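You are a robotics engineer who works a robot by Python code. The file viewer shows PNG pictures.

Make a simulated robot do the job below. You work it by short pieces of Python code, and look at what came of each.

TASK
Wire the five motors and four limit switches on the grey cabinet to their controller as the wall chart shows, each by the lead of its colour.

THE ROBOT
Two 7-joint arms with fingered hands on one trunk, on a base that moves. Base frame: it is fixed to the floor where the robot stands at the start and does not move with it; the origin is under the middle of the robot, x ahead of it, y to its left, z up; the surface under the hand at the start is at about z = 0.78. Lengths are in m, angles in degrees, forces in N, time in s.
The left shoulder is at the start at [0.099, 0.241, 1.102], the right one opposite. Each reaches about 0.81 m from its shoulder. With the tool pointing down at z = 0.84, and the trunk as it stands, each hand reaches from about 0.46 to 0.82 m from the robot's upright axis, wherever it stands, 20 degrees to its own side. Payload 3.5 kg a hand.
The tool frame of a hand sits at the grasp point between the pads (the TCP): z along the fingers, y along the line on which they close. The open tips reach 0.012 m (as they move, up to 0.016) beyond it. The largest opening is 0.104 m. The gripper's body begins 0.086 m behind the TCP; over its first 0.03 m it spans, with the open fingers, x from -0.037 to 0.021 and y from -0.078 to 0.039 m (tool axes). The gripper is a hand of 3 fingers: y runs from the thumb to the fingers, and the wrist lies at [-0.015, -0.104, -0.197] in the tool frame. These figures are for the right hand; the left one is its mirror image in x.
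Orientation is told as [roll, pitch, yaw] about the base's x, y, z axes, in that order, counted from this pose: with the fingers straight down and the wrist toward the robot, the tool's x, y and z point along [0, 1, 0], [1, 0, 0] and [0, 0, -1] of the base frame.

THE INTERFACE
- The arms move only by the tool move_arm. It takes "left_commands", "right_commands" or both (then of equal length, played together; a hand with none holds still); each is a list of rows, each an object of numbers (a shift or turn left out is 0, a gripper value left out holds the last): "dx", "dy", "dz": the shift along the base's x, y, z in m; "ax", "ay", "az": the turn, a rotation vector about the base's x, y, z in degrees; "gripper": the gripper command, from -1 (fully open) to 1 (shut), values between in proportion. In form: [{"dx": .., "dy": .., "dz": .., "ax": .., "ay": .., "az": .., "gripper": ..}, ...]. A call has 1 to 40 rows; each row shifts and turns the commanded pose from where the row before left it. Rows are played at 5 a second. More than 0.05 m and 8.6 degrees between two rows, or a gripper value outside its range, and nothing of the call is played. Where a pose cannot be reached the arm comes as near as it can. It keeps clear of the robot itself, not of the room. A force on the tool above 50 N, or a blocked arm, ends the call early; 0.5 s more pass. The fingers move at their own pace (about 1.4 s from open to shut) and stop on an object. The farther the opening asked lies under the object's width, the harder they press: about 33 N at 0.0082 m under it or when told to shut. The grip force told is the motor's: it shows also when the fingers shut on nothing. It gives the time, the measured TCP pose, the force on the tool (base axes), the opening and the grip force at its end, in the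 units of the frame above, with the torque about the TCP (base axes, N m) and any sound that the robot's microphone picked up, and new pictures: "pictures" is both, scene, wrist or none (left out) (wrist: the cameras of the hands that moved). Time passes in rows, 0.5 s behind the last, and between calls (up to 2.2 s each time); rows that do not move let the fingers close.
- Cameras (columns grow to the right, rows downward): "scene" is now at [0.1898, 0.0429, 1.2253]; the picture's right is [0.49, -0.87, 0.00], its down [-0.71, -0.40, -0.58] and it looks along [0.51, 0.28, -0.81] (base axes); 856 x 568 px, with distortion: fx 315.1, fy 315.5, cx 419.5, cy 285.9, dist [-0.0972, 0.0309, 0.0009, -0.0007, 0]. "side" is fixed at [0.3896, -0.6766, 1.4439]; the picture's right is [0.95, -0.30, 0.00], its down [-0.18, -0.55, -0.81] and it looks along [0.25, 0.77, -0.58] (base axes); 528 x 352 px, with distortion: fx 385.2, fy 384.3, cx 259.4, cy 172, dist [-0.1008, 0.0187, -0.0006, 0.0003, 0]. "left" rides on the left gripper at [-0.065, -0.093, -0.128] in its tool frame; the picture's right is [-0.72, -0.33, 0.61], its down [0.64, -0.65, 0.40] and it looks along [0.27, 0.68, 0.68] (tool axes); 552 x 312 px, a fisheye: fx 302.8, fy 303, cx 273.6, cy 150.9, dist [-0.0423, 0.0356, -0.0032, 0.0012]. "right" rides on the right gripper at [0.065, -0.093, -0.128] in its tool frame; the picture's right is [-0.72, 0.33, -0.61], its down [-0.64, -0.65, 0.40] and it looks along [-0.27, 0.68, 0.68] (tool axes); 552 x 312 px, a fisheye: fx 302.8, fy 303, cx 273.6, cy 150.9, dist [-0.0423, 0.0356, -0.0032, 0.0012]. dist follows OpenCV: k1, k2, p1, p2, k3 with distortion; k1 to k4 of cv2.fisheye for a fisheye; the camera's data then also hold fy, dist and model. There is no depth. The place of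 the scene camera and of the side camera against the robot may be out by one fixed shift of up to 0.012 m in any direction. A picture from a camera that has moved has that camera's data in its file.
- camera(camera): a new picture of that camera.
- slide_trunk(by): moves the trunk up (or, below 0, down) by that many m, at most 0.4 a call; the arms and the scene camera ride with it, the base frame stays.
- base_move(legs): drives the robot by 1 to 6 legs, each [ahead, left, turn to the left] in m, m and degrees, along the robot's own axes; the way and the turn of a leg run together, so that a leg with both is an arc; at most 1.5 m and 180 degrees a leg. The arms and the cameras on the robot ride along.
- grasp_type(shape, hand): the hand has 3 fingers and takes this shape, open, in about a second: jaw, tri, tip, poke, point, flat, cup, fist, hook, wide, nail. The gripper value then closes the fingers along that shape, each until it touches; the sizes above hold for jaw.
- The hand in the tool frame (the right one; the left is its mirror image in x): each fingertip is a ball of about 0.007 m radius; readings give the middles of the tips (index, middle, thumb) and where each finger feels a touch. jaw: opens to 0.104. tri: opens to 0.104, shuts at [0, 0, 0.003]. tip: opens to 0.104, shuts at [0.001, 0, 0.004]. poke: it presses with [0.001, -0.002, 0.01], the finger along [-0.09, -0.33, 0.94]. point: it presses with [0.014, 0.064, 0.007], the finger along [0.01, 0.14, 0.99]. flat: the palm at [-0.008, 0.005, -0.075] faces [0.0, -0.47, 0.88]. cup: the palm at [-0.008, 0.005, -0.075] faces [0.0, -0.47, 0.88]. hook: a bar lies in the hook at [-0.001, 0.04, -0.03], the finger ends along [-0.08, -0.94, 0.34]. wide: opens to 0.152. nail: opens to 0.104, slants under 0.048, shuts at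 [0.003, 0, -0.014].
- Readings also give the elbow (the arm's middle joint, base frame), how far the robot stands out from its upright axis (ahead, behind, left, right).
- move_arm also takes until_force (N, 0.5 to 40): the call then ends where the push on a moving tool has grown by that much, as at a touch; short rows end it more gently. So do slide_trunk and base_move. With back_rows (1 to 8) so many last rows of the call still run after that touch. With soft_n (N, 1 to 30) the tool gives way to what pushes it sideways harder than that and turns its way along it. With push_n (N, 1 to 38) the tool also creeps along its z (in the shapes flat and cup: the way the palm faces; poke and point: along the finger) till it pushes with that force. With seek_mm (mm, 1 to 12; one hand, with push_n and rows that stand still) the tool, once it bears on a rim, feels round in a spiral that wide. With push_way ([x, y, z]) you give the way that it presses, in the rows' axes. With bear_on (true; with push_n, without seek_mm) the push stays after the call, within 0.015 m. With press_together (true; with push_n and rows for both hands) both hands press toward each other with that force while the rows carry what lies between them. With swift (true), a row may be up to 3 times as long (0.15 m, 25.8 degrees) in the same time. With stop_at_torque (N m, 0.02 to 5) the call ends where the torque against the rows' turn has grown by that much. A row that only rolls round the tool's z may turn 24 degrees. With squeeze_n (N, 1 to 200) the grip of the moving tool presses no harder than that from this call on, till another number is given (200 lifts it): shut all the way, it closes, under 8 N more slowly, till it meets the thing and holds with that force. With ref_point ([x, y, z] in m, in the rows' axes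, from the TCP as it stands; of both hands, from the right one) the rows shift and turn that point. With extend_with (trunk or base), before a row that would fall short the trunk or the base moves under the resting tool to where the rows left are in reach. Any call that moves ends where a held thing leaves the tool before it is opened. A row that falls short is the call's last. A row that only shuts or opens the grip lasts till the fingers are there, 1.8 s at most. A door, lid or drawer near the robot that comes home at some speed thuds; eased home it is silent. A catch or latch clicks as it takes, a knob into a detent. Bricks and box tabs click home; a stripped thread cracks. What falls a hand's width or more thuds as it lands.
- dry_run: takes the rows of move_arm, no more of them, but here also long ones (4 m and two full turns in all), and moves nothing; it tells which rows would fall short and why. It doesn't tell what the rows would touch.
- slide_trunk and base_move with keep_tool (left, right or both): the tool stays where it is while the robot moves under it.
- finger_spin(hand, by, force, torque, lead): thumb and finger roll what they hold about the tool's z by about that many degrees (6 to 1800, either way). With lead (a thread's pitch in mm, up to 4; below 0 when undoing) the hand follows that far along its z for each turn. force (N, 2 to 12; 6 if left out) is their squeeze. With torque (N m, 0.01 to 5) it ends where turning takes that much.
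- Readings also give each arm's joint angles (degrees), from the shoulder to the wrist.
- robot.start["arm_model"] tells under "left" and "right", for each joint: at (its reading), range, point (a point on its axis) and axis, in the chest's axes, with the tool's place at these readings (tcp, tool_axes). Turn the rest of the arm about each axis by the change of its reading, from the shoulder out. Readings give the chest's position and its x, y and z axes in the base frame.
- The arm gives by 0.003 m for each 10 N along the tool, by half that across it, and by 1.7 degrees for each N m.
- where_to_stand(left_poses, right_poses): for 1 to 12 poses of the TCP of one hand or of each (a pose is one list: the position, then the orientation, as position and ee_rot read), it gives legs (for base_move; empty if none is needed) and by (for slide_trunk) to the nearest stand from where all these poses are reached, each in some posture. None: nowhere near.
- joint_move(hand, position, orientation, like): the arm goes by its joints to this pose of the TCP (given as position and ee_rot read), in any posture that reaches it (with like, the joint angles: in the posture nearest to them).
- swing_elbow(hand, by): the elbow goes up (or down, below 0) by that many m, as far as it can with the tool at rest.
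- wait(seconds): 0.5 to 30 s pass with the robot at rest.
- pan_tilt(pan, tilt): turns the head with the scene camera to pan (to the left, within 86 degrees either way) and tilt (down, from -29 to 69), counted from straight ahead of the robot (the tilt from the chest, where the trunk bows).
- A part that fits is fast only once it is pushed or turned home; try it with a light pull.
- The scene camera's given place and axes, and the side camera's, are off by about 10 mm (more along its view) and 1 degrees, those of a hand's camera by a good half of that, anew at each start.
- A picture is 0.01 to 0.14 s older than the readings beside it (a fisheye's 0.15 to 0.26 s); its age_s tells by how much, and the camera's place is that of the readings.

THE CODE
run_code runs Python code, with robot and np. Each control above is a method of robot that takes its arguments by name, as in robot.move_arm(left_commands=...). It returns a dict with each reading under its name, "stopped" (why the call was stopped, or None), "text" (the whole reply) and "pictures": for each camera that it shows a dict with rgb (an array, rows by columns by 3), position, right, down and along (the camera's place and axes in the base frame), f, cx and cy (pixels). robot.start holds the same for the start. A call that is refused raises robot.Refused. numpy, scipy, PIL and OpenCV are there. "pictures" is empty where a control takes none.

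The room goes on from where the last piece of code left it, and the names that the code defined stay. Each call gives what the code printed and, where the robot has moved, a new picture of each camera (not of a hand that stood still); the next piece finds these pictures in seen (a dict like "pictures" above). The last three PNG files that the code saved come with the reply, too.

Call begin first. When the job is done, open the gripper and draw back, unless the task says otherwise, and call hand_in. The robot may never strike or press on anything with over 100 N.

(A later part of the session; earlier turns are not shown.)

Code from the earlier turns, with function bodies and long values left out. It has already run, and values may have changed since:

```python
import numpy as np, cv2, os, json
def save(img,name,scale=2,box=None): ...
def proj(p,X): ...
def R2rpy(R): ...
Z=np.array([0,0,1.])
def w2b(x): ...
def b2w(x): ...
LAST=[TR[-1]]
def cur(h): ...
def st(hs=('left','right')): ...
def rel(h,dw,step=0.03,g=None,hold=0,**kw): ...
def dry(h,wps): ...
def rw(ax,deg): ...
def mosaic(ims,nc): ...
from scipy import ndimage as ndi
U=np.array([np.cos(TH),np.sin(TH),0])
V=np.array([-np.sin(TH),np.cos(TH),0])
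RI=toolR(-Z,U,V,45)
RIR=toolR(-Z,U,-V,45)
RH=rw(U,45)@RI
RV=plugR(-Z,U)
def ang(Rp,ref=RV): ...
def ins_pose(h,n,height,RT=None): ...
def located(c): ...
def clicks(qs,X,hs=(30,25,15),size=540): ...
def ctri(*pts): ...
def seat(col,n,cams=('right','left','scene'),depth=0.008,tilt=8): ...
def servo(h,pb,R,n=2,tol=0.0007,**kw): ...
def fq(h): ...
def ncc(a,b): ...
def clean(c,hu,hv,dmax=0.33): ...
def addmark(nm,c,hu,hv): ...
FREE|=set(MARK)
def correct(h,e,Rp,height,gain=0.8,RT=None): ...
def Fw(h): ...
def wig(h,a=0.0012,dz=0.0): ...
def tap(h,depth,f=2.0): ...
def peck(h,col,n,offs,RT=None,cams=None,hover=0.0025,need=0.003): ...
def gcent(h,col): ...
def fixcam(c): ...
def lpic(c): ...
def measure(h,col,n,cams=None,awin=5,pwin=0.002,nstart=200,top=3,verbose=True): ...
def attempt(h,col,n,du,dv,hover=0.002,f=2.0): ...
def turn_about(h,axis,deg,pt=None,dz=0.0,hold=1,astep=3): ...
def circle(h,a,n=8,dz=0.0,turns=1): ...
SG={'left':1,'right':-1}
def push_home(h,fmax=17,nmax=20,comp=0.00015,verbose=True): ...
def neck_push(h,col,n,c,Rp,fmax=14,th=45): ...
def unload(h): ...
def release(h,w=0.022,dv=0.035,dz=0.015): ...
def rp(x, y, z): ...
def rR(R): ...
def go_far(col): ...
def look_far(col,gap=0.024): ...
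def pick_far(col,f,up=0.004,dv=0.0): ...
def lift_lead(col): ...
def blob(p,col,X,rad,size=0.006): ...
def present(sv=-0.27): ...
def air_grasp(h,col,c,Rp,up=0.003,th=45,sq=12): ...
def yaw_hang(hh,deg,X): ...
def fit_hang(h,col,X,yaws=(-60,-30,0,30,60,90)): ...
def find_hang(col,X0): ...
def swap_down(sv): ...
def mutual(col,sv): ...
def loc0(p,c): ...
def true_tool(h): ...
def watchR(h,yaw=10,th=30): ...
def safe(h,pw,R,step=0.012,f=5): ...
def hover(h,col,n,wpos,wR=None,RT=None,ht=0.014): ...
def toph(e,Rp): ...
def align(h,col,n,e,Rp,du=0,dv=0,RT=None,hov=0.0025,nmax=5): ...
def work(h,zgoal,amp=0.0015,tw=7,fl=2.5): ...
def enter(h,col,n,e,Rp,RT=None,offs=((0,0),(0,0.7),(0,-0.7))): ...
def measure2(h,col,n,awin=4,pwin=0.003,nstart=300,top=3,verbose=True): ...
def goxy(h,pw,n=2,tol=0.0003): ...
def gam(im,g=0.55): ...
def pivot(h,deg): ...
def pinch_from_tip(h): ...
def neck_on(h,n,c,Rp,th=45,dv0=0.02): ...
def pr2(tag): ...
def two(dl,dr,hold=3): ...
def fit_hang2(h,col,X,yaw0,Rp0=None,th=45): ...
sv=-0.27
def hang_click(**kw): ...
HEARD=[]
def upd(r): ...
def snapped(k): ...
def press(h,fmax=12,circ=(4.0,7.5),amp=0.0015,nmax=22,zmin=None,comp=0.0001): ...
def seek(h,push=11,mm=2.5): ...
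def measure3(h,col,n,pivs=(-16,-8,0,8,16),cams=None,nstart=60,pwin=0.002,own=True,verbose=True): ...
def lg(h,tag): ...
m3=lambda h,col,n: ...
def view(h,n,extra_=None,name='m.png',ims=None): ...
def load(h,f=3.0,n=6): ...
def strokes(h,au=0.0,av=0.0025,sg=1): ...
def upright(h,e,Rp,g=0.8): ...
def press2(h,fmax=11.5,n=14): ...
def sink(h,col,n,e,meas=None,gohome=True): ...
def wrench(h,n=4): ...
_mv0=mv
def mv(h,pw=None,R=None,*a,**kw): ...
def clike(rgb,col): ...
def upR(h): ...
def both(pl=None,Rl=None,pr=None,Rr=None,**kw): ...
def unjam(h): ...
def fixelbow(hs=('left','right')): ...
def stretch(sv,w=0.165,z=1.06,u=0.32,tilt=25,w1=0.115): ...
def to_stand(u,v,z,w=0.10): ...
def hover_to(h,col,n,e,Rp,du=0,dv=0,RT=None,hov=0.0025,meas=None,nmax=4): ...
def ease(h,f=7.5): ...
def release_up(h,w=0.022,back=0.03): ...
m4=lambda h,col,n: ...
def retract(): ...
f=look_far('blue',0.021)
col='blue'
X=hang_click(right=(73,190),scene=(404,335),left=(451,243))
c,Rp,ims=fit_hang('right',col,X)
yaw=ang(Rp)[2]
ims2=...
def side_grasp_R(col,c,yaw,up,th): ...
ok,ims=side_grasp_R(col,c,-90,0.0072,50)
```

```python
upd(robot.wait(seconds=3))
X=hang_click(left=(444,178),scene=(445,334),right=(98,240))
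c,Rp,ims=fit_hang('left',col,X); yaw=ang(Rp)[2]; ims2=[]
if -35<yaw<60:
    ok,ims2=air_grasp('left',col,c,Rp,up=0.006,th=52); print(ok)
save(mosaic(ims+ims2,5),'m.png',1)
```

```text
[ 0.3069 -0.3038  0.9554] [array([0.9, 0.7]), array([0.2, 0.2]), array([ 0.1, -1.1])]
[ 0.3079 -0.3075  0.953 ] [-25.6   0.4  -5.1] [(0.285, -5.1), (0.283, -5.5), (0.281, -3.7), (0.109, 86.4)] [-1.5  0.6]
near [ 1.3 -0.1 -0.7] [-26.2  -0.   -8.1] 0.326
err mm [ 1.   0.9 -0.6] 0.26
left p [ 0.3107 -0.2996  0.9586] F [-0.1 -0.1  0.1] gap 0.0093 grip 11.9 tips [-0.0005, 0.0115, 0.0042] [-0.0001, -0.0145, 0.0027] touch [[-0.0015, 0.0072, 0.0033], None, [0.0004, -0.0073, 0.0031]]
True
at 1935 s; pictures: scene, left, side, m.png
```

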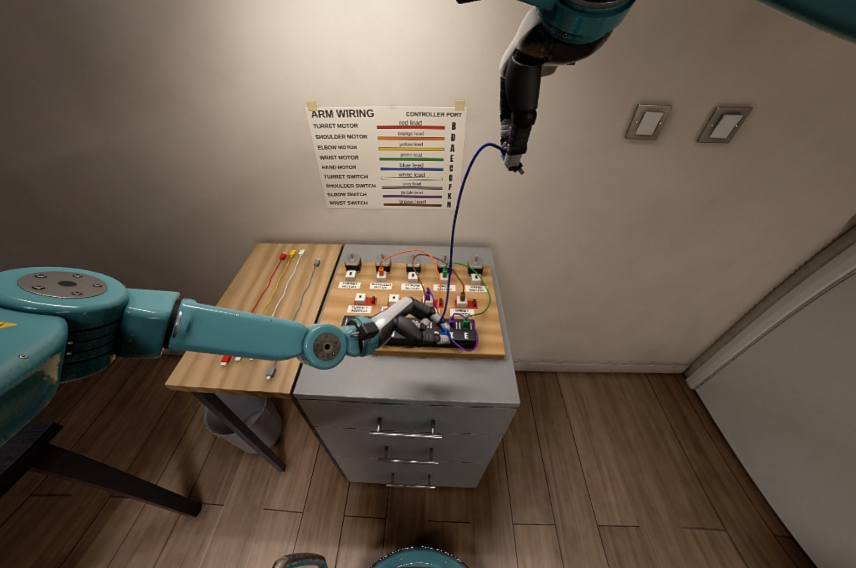

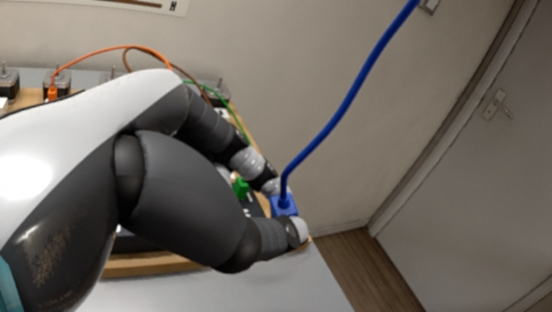

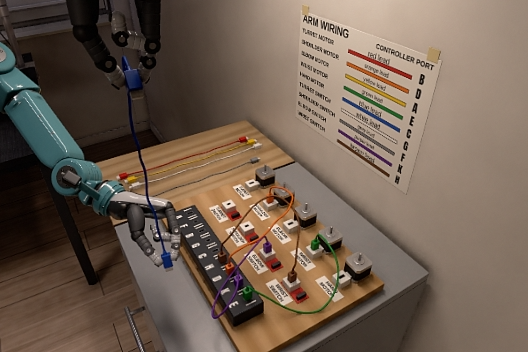

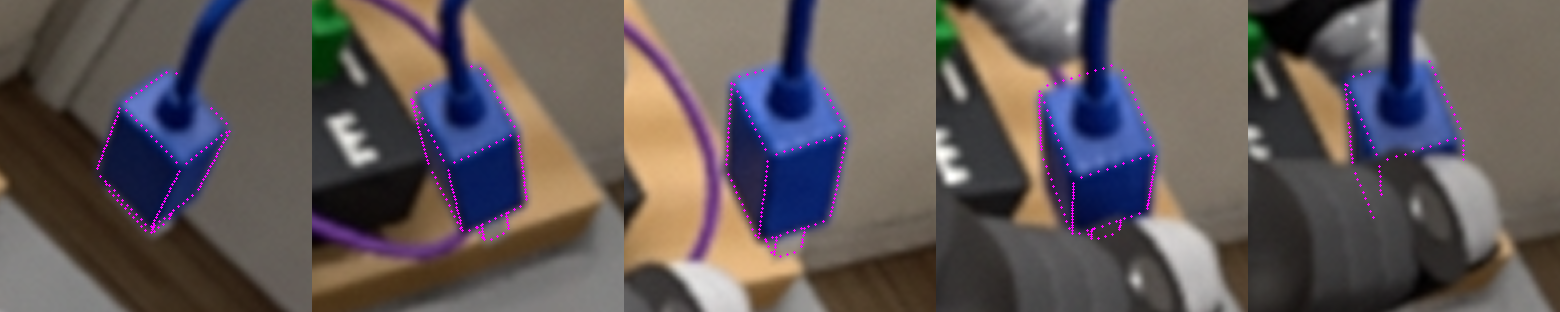

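```python
print(np.round(LAST[0]['left_joint angles'])); fixelbow()
ims=mutual(col,sv); print(pinch_from_tip('left'),pinch_from_tip('right')); save(mosaic(ims,3),'m.png',1); st()
```

```text
[  76.   30. -117.   91.  120.   20.   31.]
unjam left [  76.   30. -117.   91.  120.   20.   31.] -> [  62.   14. -128.   56.   84.   66.   94.] -> [  81.   28. -123.   92.  120.   24.   35.]
unjam left [  81.   28. -123.   92.  120.   24.   35.] -> [  62.   14. -129.   56.   84.   67.   94.] -> [  80.   28. -123.   92.  120.   24.   34.]
unjam left [ 114.   34. -147.  115.  158.   26.    8.] -> [ 45.  50. -76.  98.  44.  16.  98.] -> [ 60.  51. -76. 116.  38. -36.  93.]
left in hand: centre (uvz mm from TCP) [ 0.4 -4.5 -5.4] angles [ 0.6 -0.3  1.3] tip [  0.5  -4.3 -24.9] [0.09, 0.081, 0.07, 0.07] [-0.6  0.6  0.  -0.1]
right in hand: centre (uvz mm from TCP) [ 2.8  1.8 -6.8] angles [-5.1 -1.8  6.6] tip [  3.5   0.1 -26.2] [0.104, 0.098, 0.08, 0.032] [ 0.7  0.5 -0.8 -0.8]
22.63347459665544 24.153334930450395
left w [ 0.2997 -0.2207  1.01  ] rot [-45.0, 0.0, 13.3] F [ 0.7 -0.9  0.7] gap 0.009 grip 12.1 q [57, 47, -74, 114, 34, -38, 94] elb [0.05 0.17 1.16]
right w [ 0.3181 -0.32    1.0704] rot [44.7, 0.2, 13.0] F [-0.3  0.1  0.1] gap 0.0103 grip 12.8 q [68, 46, -75, 114, 45, -44, 92] elb [ 0.07 -0.71  1.19]
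stand [-0.1787 -0.2721 -0.0276  1.2896] t 1959.2
at 1959 s; pictures: scene, right, left, side, m.png
```

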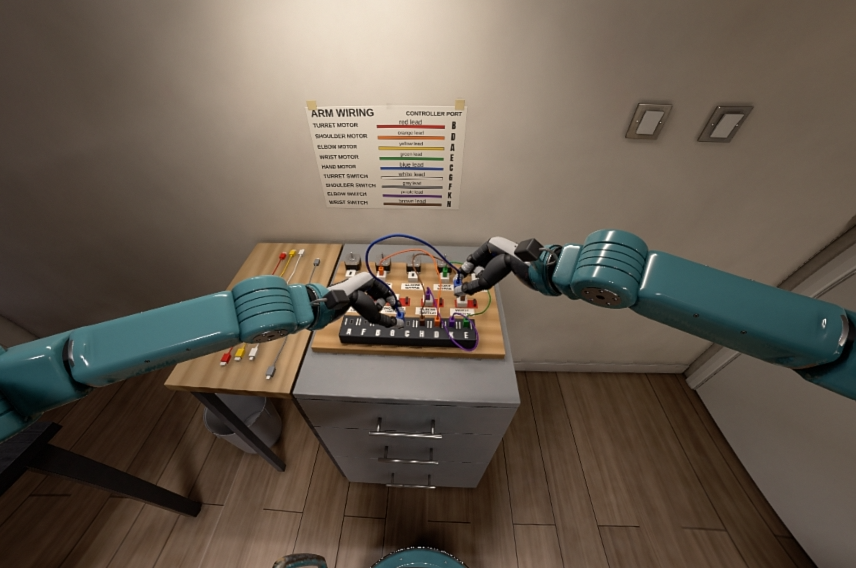

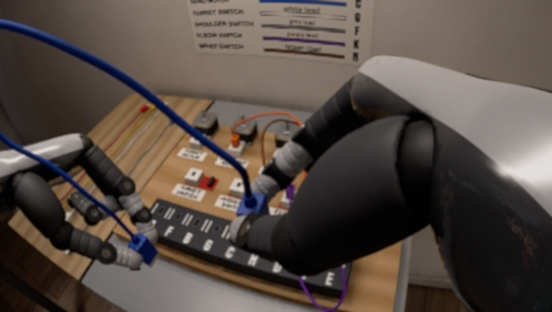

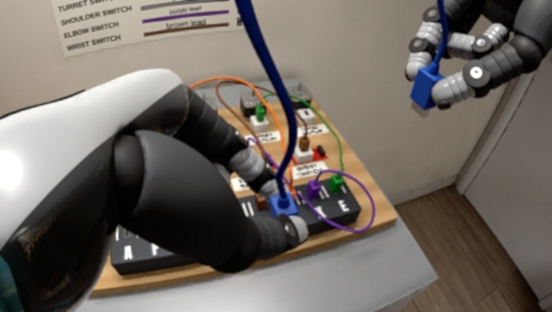

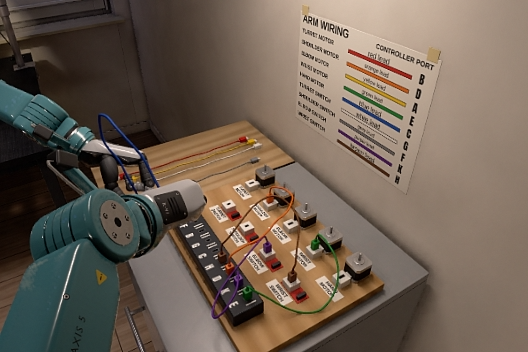

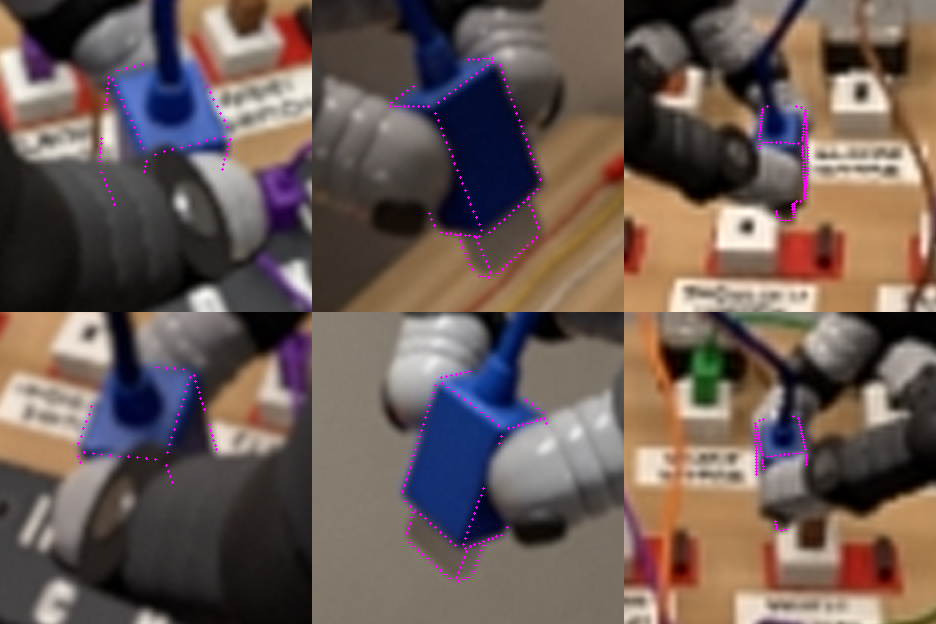

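```python
def unjam(h):
    q=LAST[0][h+'_joint angles']
    if not(q[2]<-135 or abs(q[4])>150): return
    p0,R0=cur(h); zt=max(0.99,LAST[0]['chest position'][2]-0.17)
    if q[5]>-8:
        for k in range(3):
            if (cur(h)[1]@[0,0,1.])[2]>-0.3: break
            _mv0(h,None,rw(U,-SG[h]*10)@cur(h)[1])
            if LAST[0][h+'_joint angles'][5]<-10: break
    upd(robot.swing_elbow(hand=h,by=float(max(-0.3,zt-LAST[0][h+'_elbow'][2])))); q1=LAST[0][h+'_joint angles']
    _mv0(h,b2w(p0),R0); print('unjam',h,np.round(q),'->',np.round(q1),'->',np.round(LAST[0][h+'_joint angles']))
to_stand(-0.06,-0.305,1.18)
h='left'; pw,R=ins_pose(h,'C',0.012); print(pw,R2rpy(R))
both(pw+[-0.01,0.01,0.10],R,(0.39,-0.36,1.0),watchR('right'))
print(safe(h,pw+[-0.005,0.005,0.02],R),safe(h,pw,R),safe('right',np.array((0.405,-0.345,0.93)),watchR('right'),f=3)); upd(robot.wait(seconds=0.6)); fixcam('right')
e,Rp,ims=measure3(h,col,'C',pivs=(-8,0,8),pwin=0.003,nstart=150); view(h,'C',ims=ims); fq(h)
```

```text
left w [ 0.4055 -0.2116  1.0994] rot [-44.8, 0.3, 13.0] F [-0.1  0.1  0.4] gap 0.009 grip 11.5 q [86, 60, -64, 131, 68, -56, 91] elb [0.19 0.18 1.15]
right w [ 0.4054 -0.4123  1.0999] rot [44.8, -0.2, 13.3] F [ 0.5 -0.2 -1. ] gap 0.0104 grip 11.8 q [87, 62, -66, 130, 70, -54, 89] elb [ 0.17 -0.8   1.16]
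stand [-0.0641 -0.3078 -0.3276  1.1814] t 1966.8
[ 0.4264 -0.2183  0.8736] [-45.5691   0.286   11.8817]
True True True
fix right 6 [-0.6 -0.7 -0.5]
left C tip [-3.4  2.2 11.6] top [-0.6  3.4 41.9] ang [-2.3  5.3 -1.6] pinch 22.8 [-1, 6, 20] [(0.093, -2.3), (0.091, -1.9), (0.06, -2.3)]
[ 0.4265 -0.2172  0.8728] F [ 0.1  0.  -0.1] gap 0.0079 grip 11.6 x -0.0009 -0.0018
at 1978 s; pictures: scene, right, left, side, m.png
```

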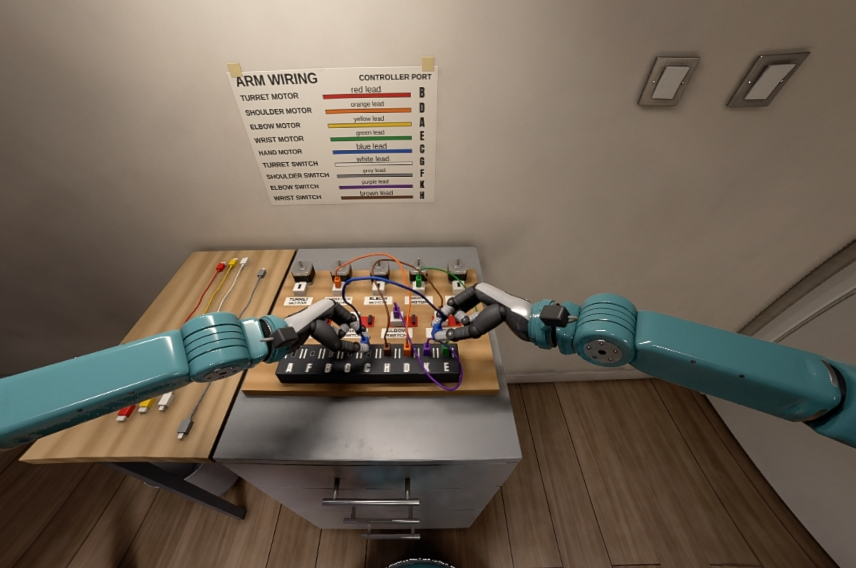

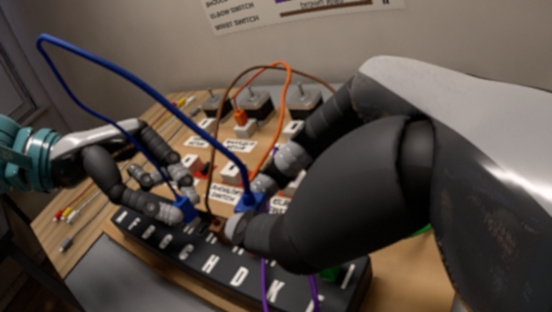

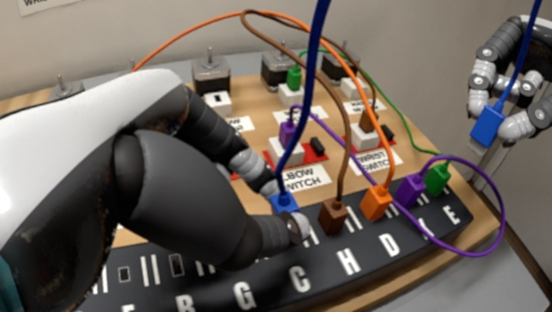

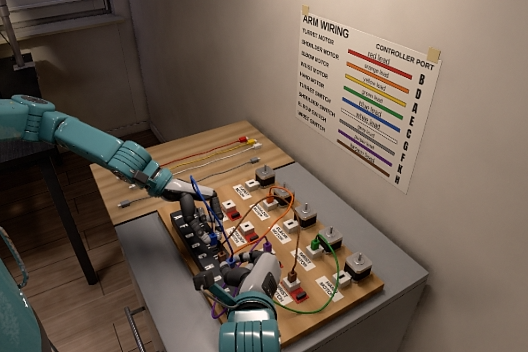

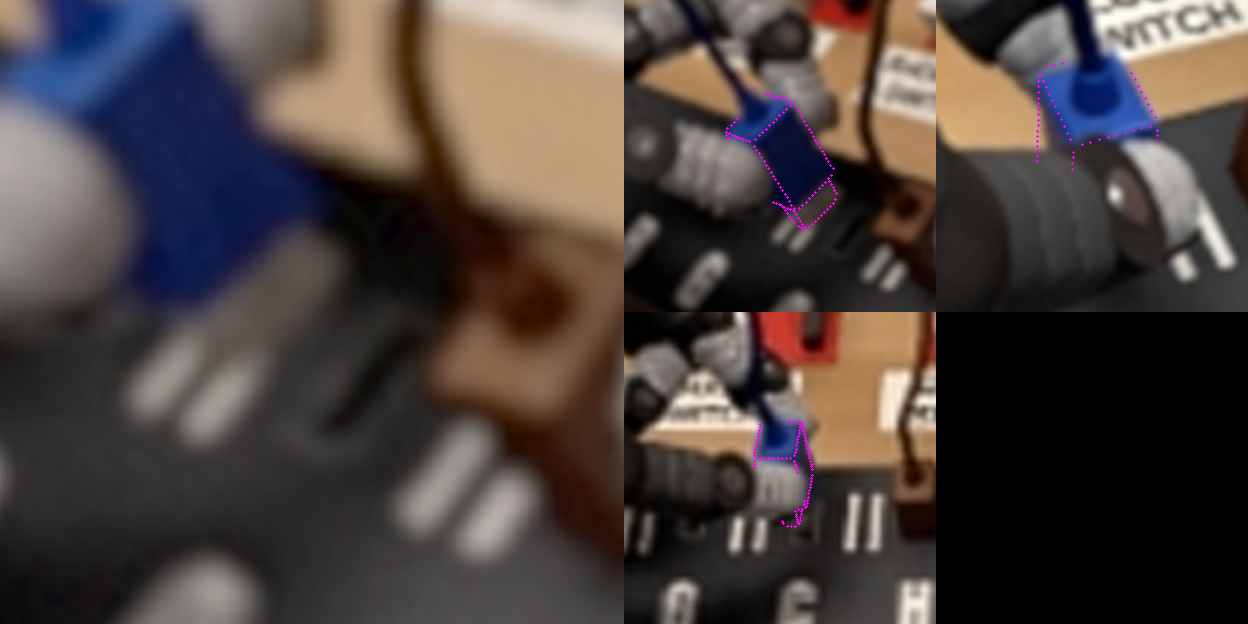

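```python
def finish(h,col,n):
    sn=press2(h,fmax=13.5)
    if not sn:
        k=len(HEARD); ease(h)
        for a_ in (5,-10,5): turn_about(h,Z,a_,hold=2)
        strokes(h,0,0.003,1); sn=snapped(k) or press2(h,fmax=15)
    return sn
def sink(h,col,n,e,gohome=True):
    d,s_=tap(h,e[2]+0.008,2.5); load(h,2.8); lg(h,'tap %.1f of %.1f'%(d*1e3,e[2]*1e3)); e,Rp,ims=m3(h,col,n)
    if e[2]>-0.0009 or np.abs(e[:2]).max()>0.003: return 'rim',e,Rp,ims
    for j in range(2):
        upright(h,e,Rp); strokes(h,0.002*j,0.0025,1 if e[1]<0 else -1); load(h,3.5,3); e,Rp,ims=m4(h,col,n)
        if e[2]<-0.0028: break
    if e[2]>-0.002: return 'stuck',e,Rp,ims
    upright(h,e,Rp)
    if not gohome: return 'in',e,Rp,ims
    sn=finish(h,col,n); e,Rp,ims=m4(h,col,n)
    return ('home' if sn else 'pressed'),e,Rp,ims
e,Rp=hover_to(h,col,'C',e,Rp)
s_,e,Rp,ims=sink(h,col,'C',e); print(s_); view(h,'C',ims=ims)
```

```text
left C tip [ 0.5 -1.   3.9] top [ 0.9 -0.3 34.4] ang [-1.4  0.8 -2.3] pinch 22.9 [-1, 7, 16] [(0.135, -1.4), (0.115, -1.1)]
left C tip [ 0.7 -0.   2.8] top [ 0.8  0.1 33.3] ang [-0.3  0.2 -1.3] pinch 22.9 [-1, 6, 16] [(0.156, -0.3), (0.141, -0.8)]
left C tip [-0.2  0.1  1.5] top [-0.4 -0.2 32. ] ang [ 0.4 -0.3 -3.3] pinch 23.7 [-1, 6, 16] [(0.227, 0.4), (0.223, 0.3)]
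left C tip [0.4 0.2 2.8] top [ 0.   0.9 33.2] ang [-1.2 -0.8 -1.6] pinch 24.1 [-1, 6, 14] [(0.254, -1.2), (0.253, -0.7)]
tap 4.1 of 2.8 [ 425.2 -219.4  859.8] F [0.4 0.2 2.9] Tz 0.00
left C tip [-0.6  3.9 -2.2] top [-1.6  1.3 28.2] ang [ 4.9 -2.   1.4] pinch 24.3 [-1, 7, 16] [(0.122, 4.9), (0.109, 3.7)]
rim
at 1986 s; pictures: scene, left, side, m.png
```

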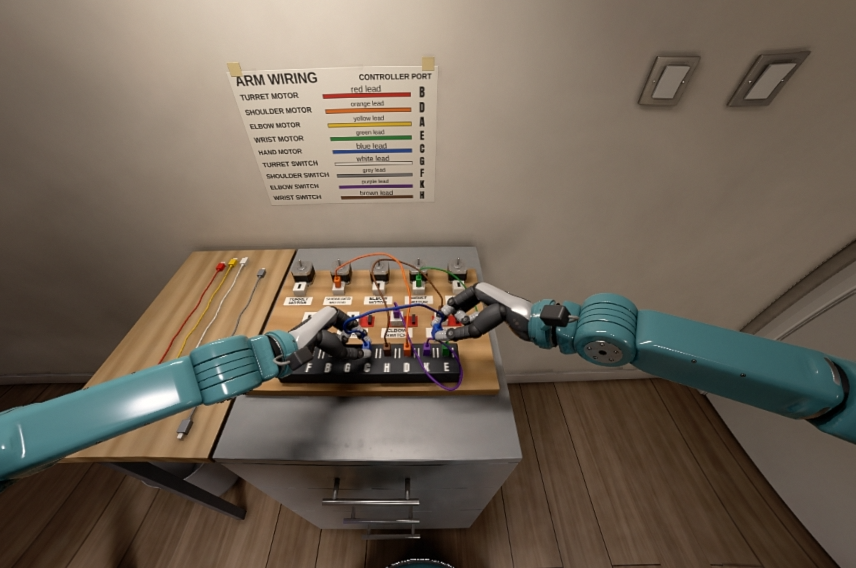

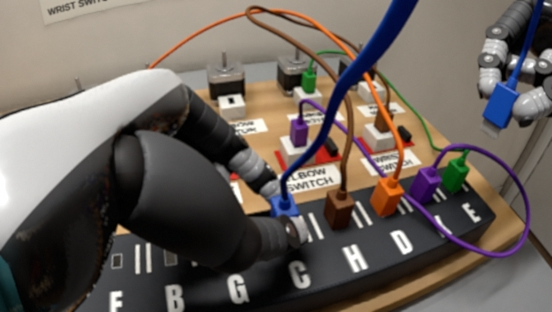

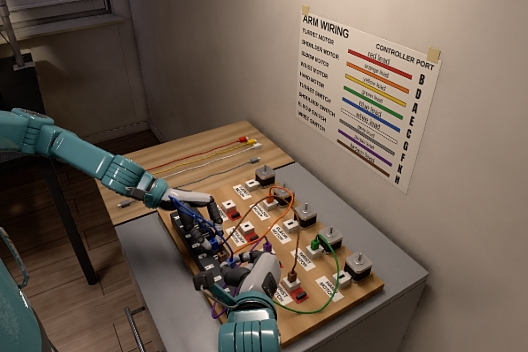

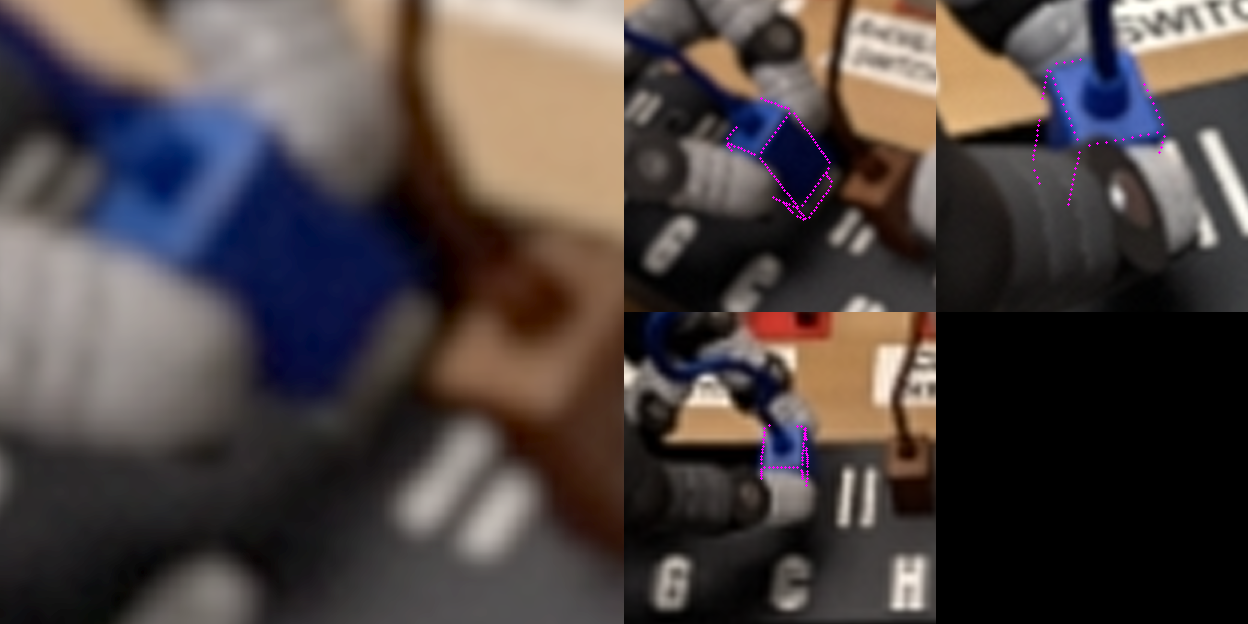

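```python
strokes(h,0,0.0025,-1); load(h,3.5,3); e,Rp,ims=m4(h,col,'C')
if e[2]>-0.0025: strokes(h,0.002,0.003,-1); load(h,3.5,3); e,Rp,ims=m4(h,col,'C')
view(h,'C',ims=ims); lg(h,'')
```

```text
strokes [[0.5, 0.9, 3.3], [0.1, -0.6, 2.7], [-0.1, 0.5, 2.2]]
left C tip [ 0.2 -0.  -2.6] top [-0.8  1.  27.9] ang [-2.  -1.9  2.8] pinch 23.1 [-1, 7, 16] [(0.147, -2.0), (0.144, -2.0)]
 [ 427.2 -217.9  859.2] F [-1.   0.7  4.7] Tz -0.01
at 1991 s; pictures: scene, side, m.png
```

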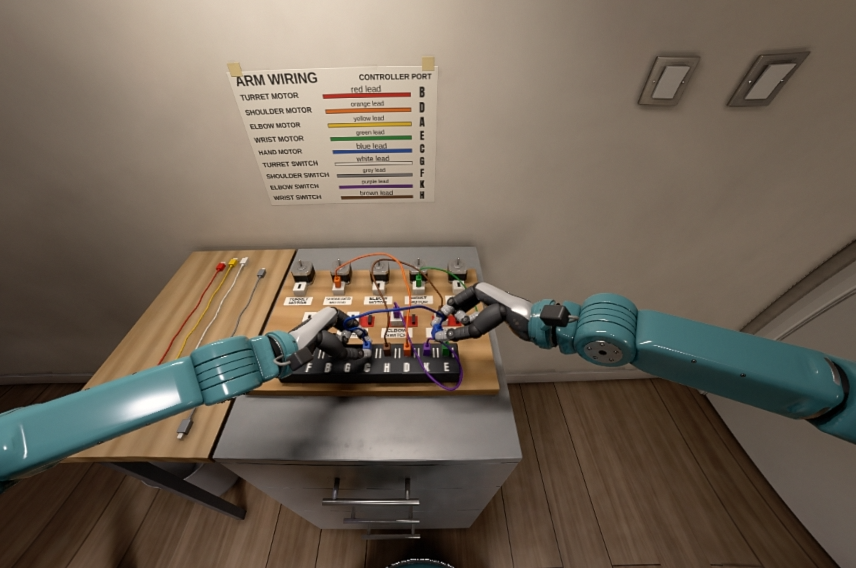

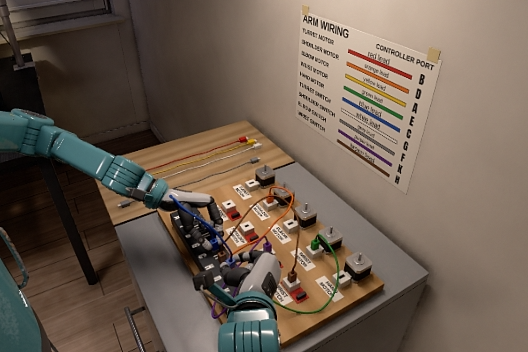

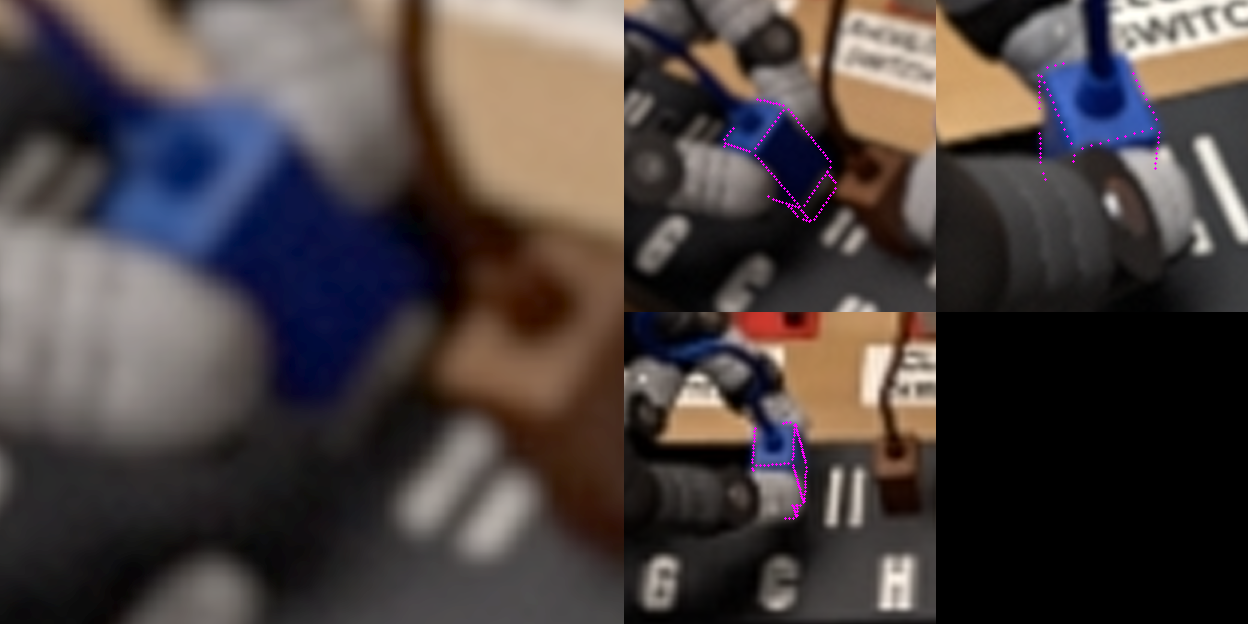

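```python
for a_ in (-5,3): turn_about(h,Z,a_,hold=3); lg(h,'tw')
strokes(h,0.0015,0.003,-1); sn=finish(h,col,'C'); print(sn); e,Rp,ims=m4(h,col,'C'); view(h,'C',ims=ims)
```

```text
tw [ 426.  -220.6  858.3] F [-1.1  0.5  4. ] Tz 0.04
tw [ 426.  -218.8  857.4] F [-0.2  0.5  4.9] Tz -0.01
strokes [[-1.3, 0.5, 4.7], [1.2, 0.2, 4.2], [-0.4, 1.0, 4.6], [-0.7, 1.4, 4.0], [-0.1, -1.3, 2.3], [-0.5, 0.9, 2.2]]
  >> heard: snap
press [(-0.8, 3.6), (-0.6, 5.2), (-0.3, 7.2), (0.9, 7.8), (1.4, 8.5), (1.9, 9.0), (2.1, 10.1), (2.7, 9.3), (5.3, 7.7)] [-1.   0.5  8.7]
True
left C tip [-0.1  0.3 -8.6] top [-0.4 -0.1 21.9] ang [ 0.7 -0.5  0.2] pinch 21.8 [5, 7, 13] [(0.088, 0.7), (0.088, 0.5)]
at 2010 s; pictures: scene, left, side, m.png
```

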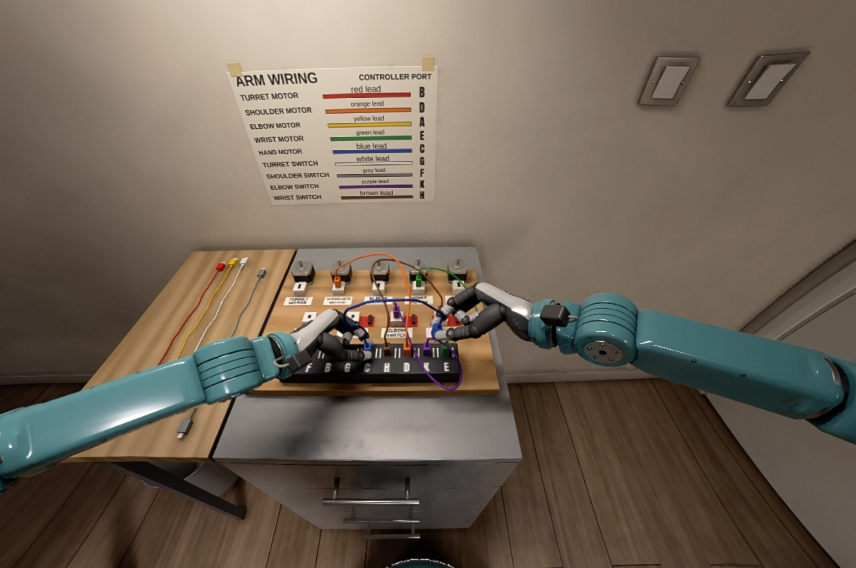

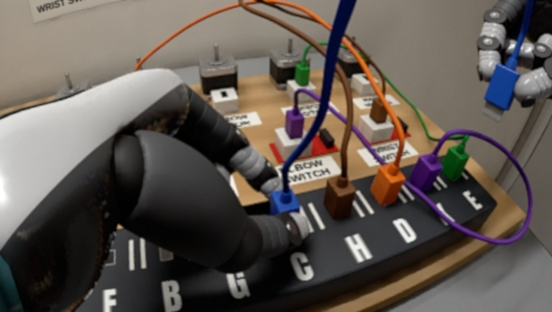

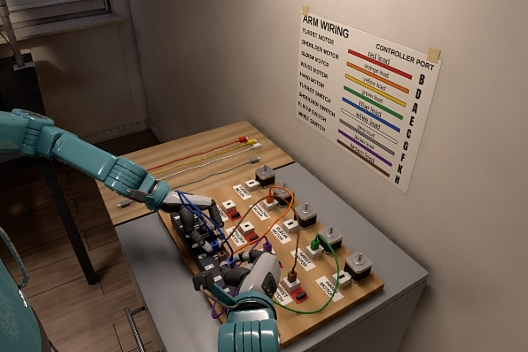

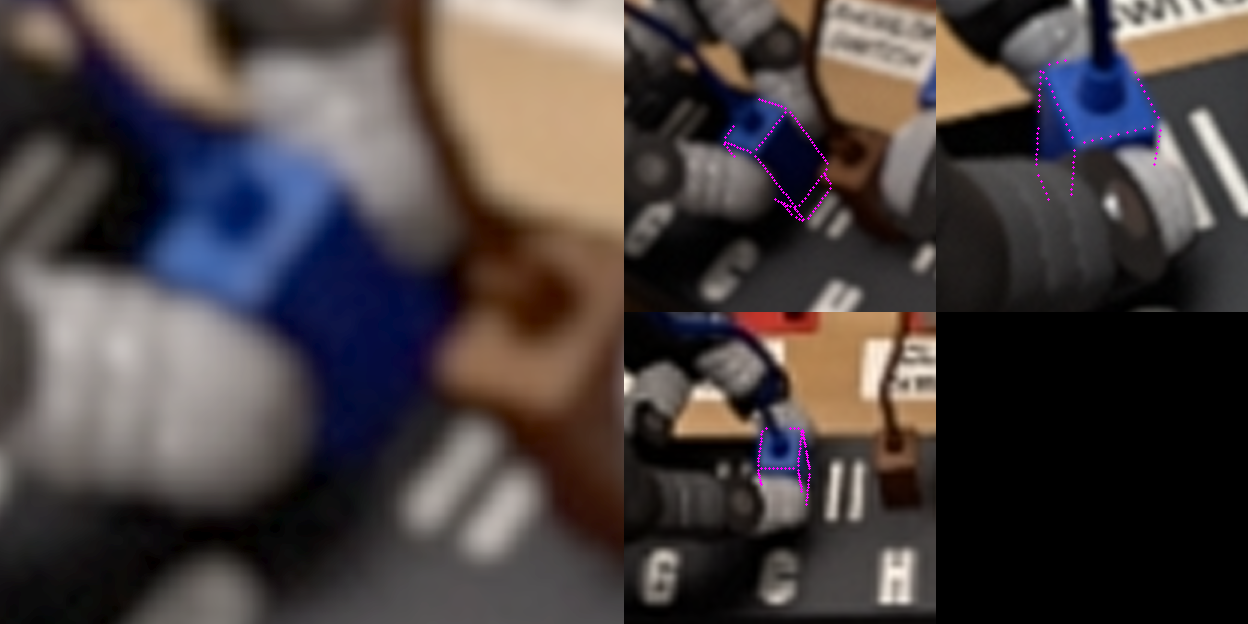

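```python
release_up('left'); FREE.discard('C'); c,Rp,ims=seat(col,'C')
h='right'; RT=rw(V,-4)@RV; pw,R=ins_pose(h,'hm',0.016,RT); print(pw,R2rpy(R))
print(dry(h,[((0.42,-0.36,1.02),R),((0.55,-0.38,1.0),R),(pw+[-0.01,0.01,0.06],R),(pw,R)])['text'][:150])
print(safe(h,np.array((0.42,-0.35,1.02)),R,f=2),safe(h,np.array((0.55,-0.37,1.0)),R,f=2),safe(h,pw+[-0.01,0.012,0.06],R,f=2)); wrench(h,3)
```

```text
blue C top mm [-1.   0.5 21.9] ang [-0.6 -3.4 -4.5] score [0.235, 0.235, 0.235]
[ 0.6124 -0.4048  0.8628] [50.4814 -1.9061  6.7169]
every row is in reach
right fingertips at the last pose, as now bent (base frame): [[0.701, -0.25, 0.862], [0.691, -0.306, 0.894], [0.677, -0.253, 0.8
True True True
F [ 0.1 -0.1 -0. ] T [ 0.004 -0.011  0.007] load at (u,v) mm [18. 14.]
at 2036 s; pictures: scene, right, left, side
```

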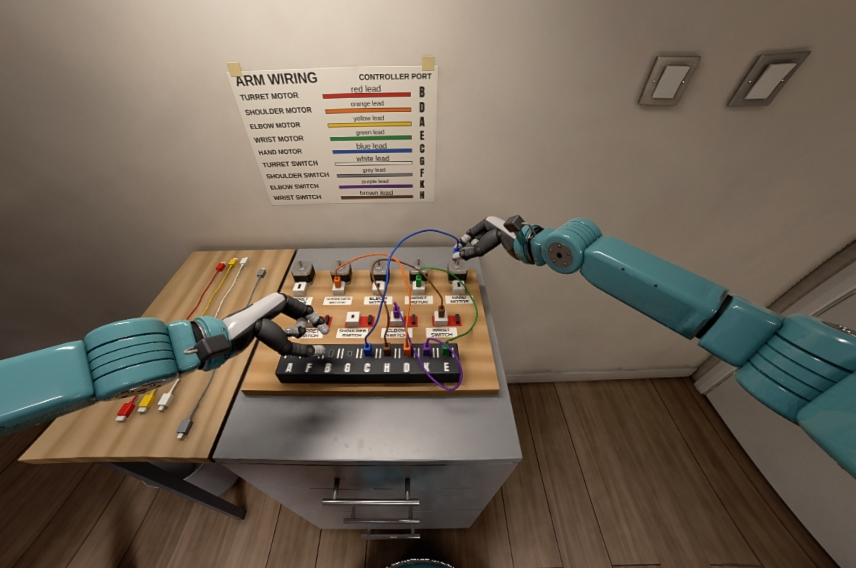

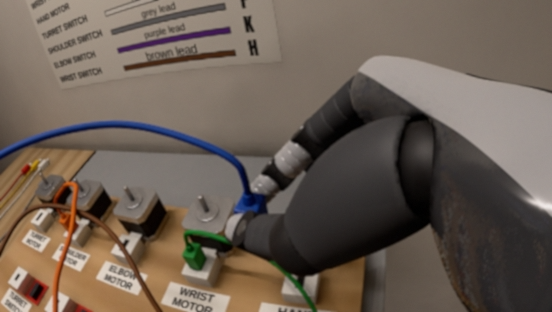

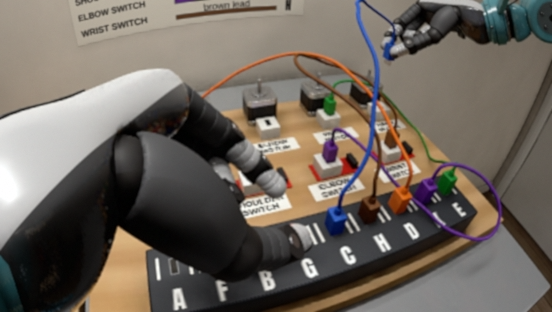

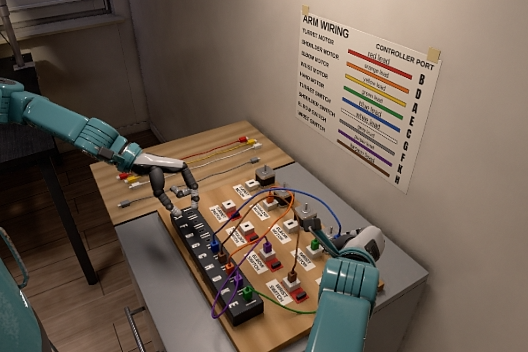

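```python
print(safe(h,pw+[0.001,0,0.03],R,f=2),safe(h,pw,R,step=0.006,f=2.5)); fq(h)
WL=watchR('left',yaw=5,th=24)
print(dry('left',[((0.42,-0.12,1.04),RI),((0.62,-0.27,1.04),WL),((0.62,-0.30,0.945),WL)])['text'][:150])
print(safe('left',np.array((0.42,-0.12,1.04)),RI,step=0.02),safe('left',np.array((0.62,-0.26,1.04)),WL,step=0.02),safe('left',np.array((0.62,-0.30,0.945)),WL,f=2)); upd(robot.wait(seconds=0.6)); fixcam('left')
e,Rp,ims=measure3(h,col,'hm',pivs=(-8,0,8),pwin=0.003,nstart=150); view(h,'hm',ims=ims); fq(h)
```

```text
True True
[ 0.6131 -0.4047  0.8628] F [-1.8 -0.3 -1.1] gap 0.0103 grip 12.3 x 0.0011 0.0 
every row is in reach
left fingertips at the last pose, as now bent (base frame): [[0.69, -0.151, 0.945], [0.661, -0.104, 0.957], [0.654, -0.155, 0.94
True True True
fix left 0 [0. 0. 0.]
right hm tip [-1.7 -0.9 15.1] top [-0.5  1.6 45.5] ang [-4.8  2.1 -0.4] pinch 25.5 [-1, 5, 33] [(0.161, -4.8), (0.138, 3.5), (0.137, 3.7)]
[ 0.613  -0.4048  0.8629] F [-0.1 -0.2  0.2] gap 0.0103 grip 12.1 x 0.0011 0.0004
at 2061 s; pictures: scene, right, left, side, m.png
```

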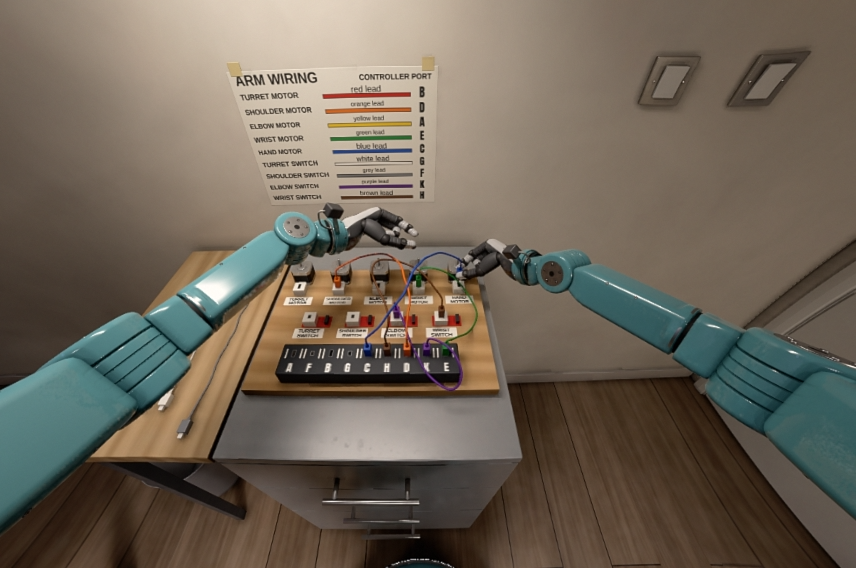

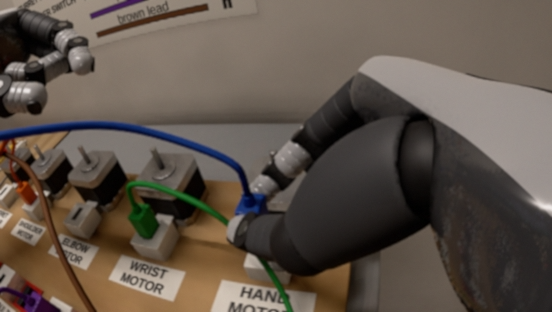

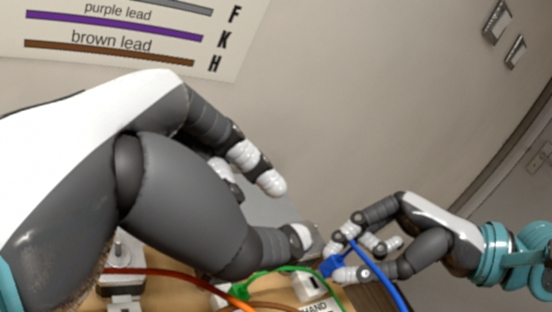

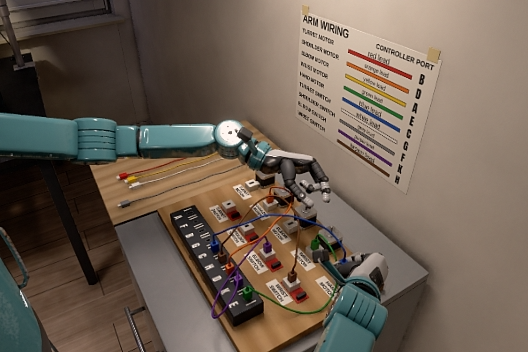

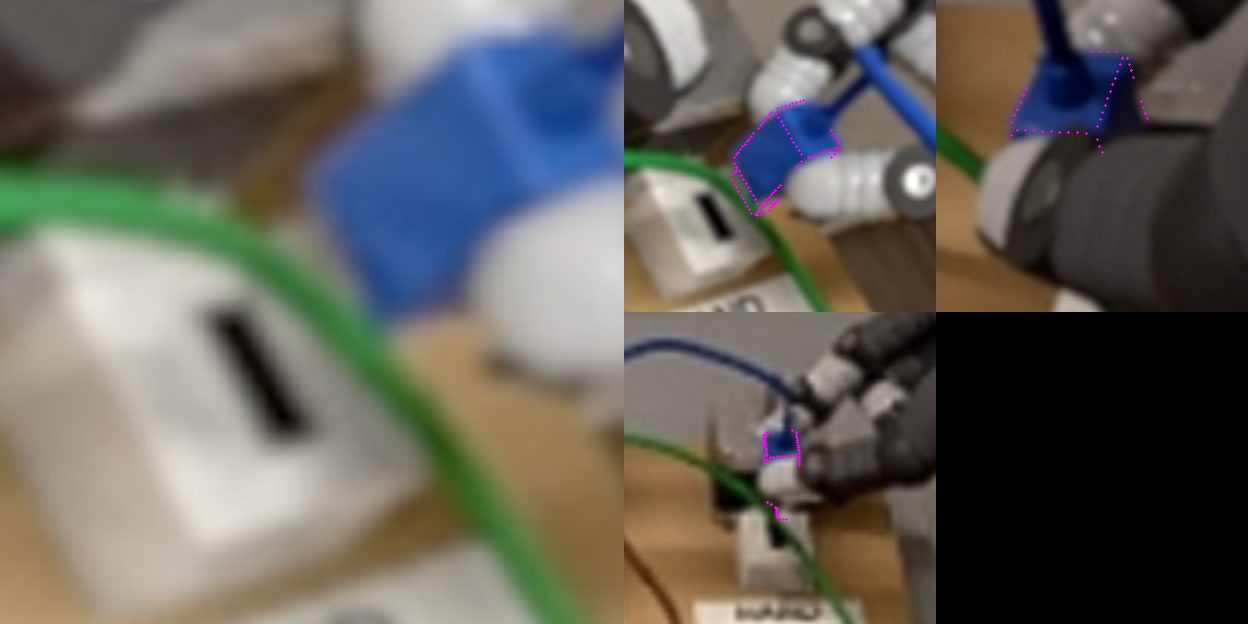

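```python
WL=watchR('left',yaw=5,th=34); print(safe('left',np.array((0.62,-0.295,0.925)),WL,f=2)); upd(robot.wait(seconds=0.6)); fixcam('left')
def cord3d(col,cams,c0,half=(0.04,0.03,0.035),res=0.001,thr=0.35):
    ps=[lpic(k)[1] for k in cams]; g=np.mgrid[-half[0]:half[0]:res,-half[1]:half[1]:res*2,-half[2]:half[2]:res]; P=g.reshape(3,-1).T+c0; S=np.ones(len(P))
    for p in ps:
        L=ndi.gaussian_filter(clike(p['rgb'],col).astype(np.float32),0.6); uv=proj(p,w2b(P)); S*=ndi.map_coordinates(L,[uv[:,1],uv[:,0]],order=1)
    S=S.reshape(g.shape[1:]); P=P.reshape(g.shape[1:]+(3,))
    for j in range(0,S.shape[1],2):
        s=S[:,j]; 
        if s.max()>thr: m=s>0.8*s.max(); print((P[:,j][m].mean(0)*1e3).round(0),(P[:,j][m].std(0)*1e3).round(0),round(float(s.max()),2))
cord3d('green',('left','scene'),np.array([0.595,-0.40,0.85]))
e,Rp,ims=measure3(h,col,'hm',pivs=(-8,0,8),pwin=0.003,nstart=150); view(h,'hm',ims=ims)
```

```text
True
fix left 0 [0. 0. 0.]
[ 576. -422.  821.] [1. 0. 1.] 0.49
[ 598. -402.  840.] [3. 0. 1.] 0.65
[ 632. -398.  825.] [2. 0. 2.] 0.79
[ 626. -394.  834.] [7. 0. 6.] 0.99
[ 621. -390.  841.] [10.  0.  8.] 1.0
[ 619. -386.  845.] [12.  0.  9.] 1.0
[ 612. -382.  854.] [11.  0.  8.] 0.97
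[ 602. -378.  864.] [2. 0. 1.] 0.79
right hm tip [-4.1 -1.1 16.1] top [-1.3  1.3 46.4] ang [-4.5  5.2 -0.3] pinch 24.5 [-1, 5, 33] [(0.143, -4.5), (0.135, -4.6), (0.115, 3.8)]
at 2062 s; pictures: scene, left, side, m.png
```

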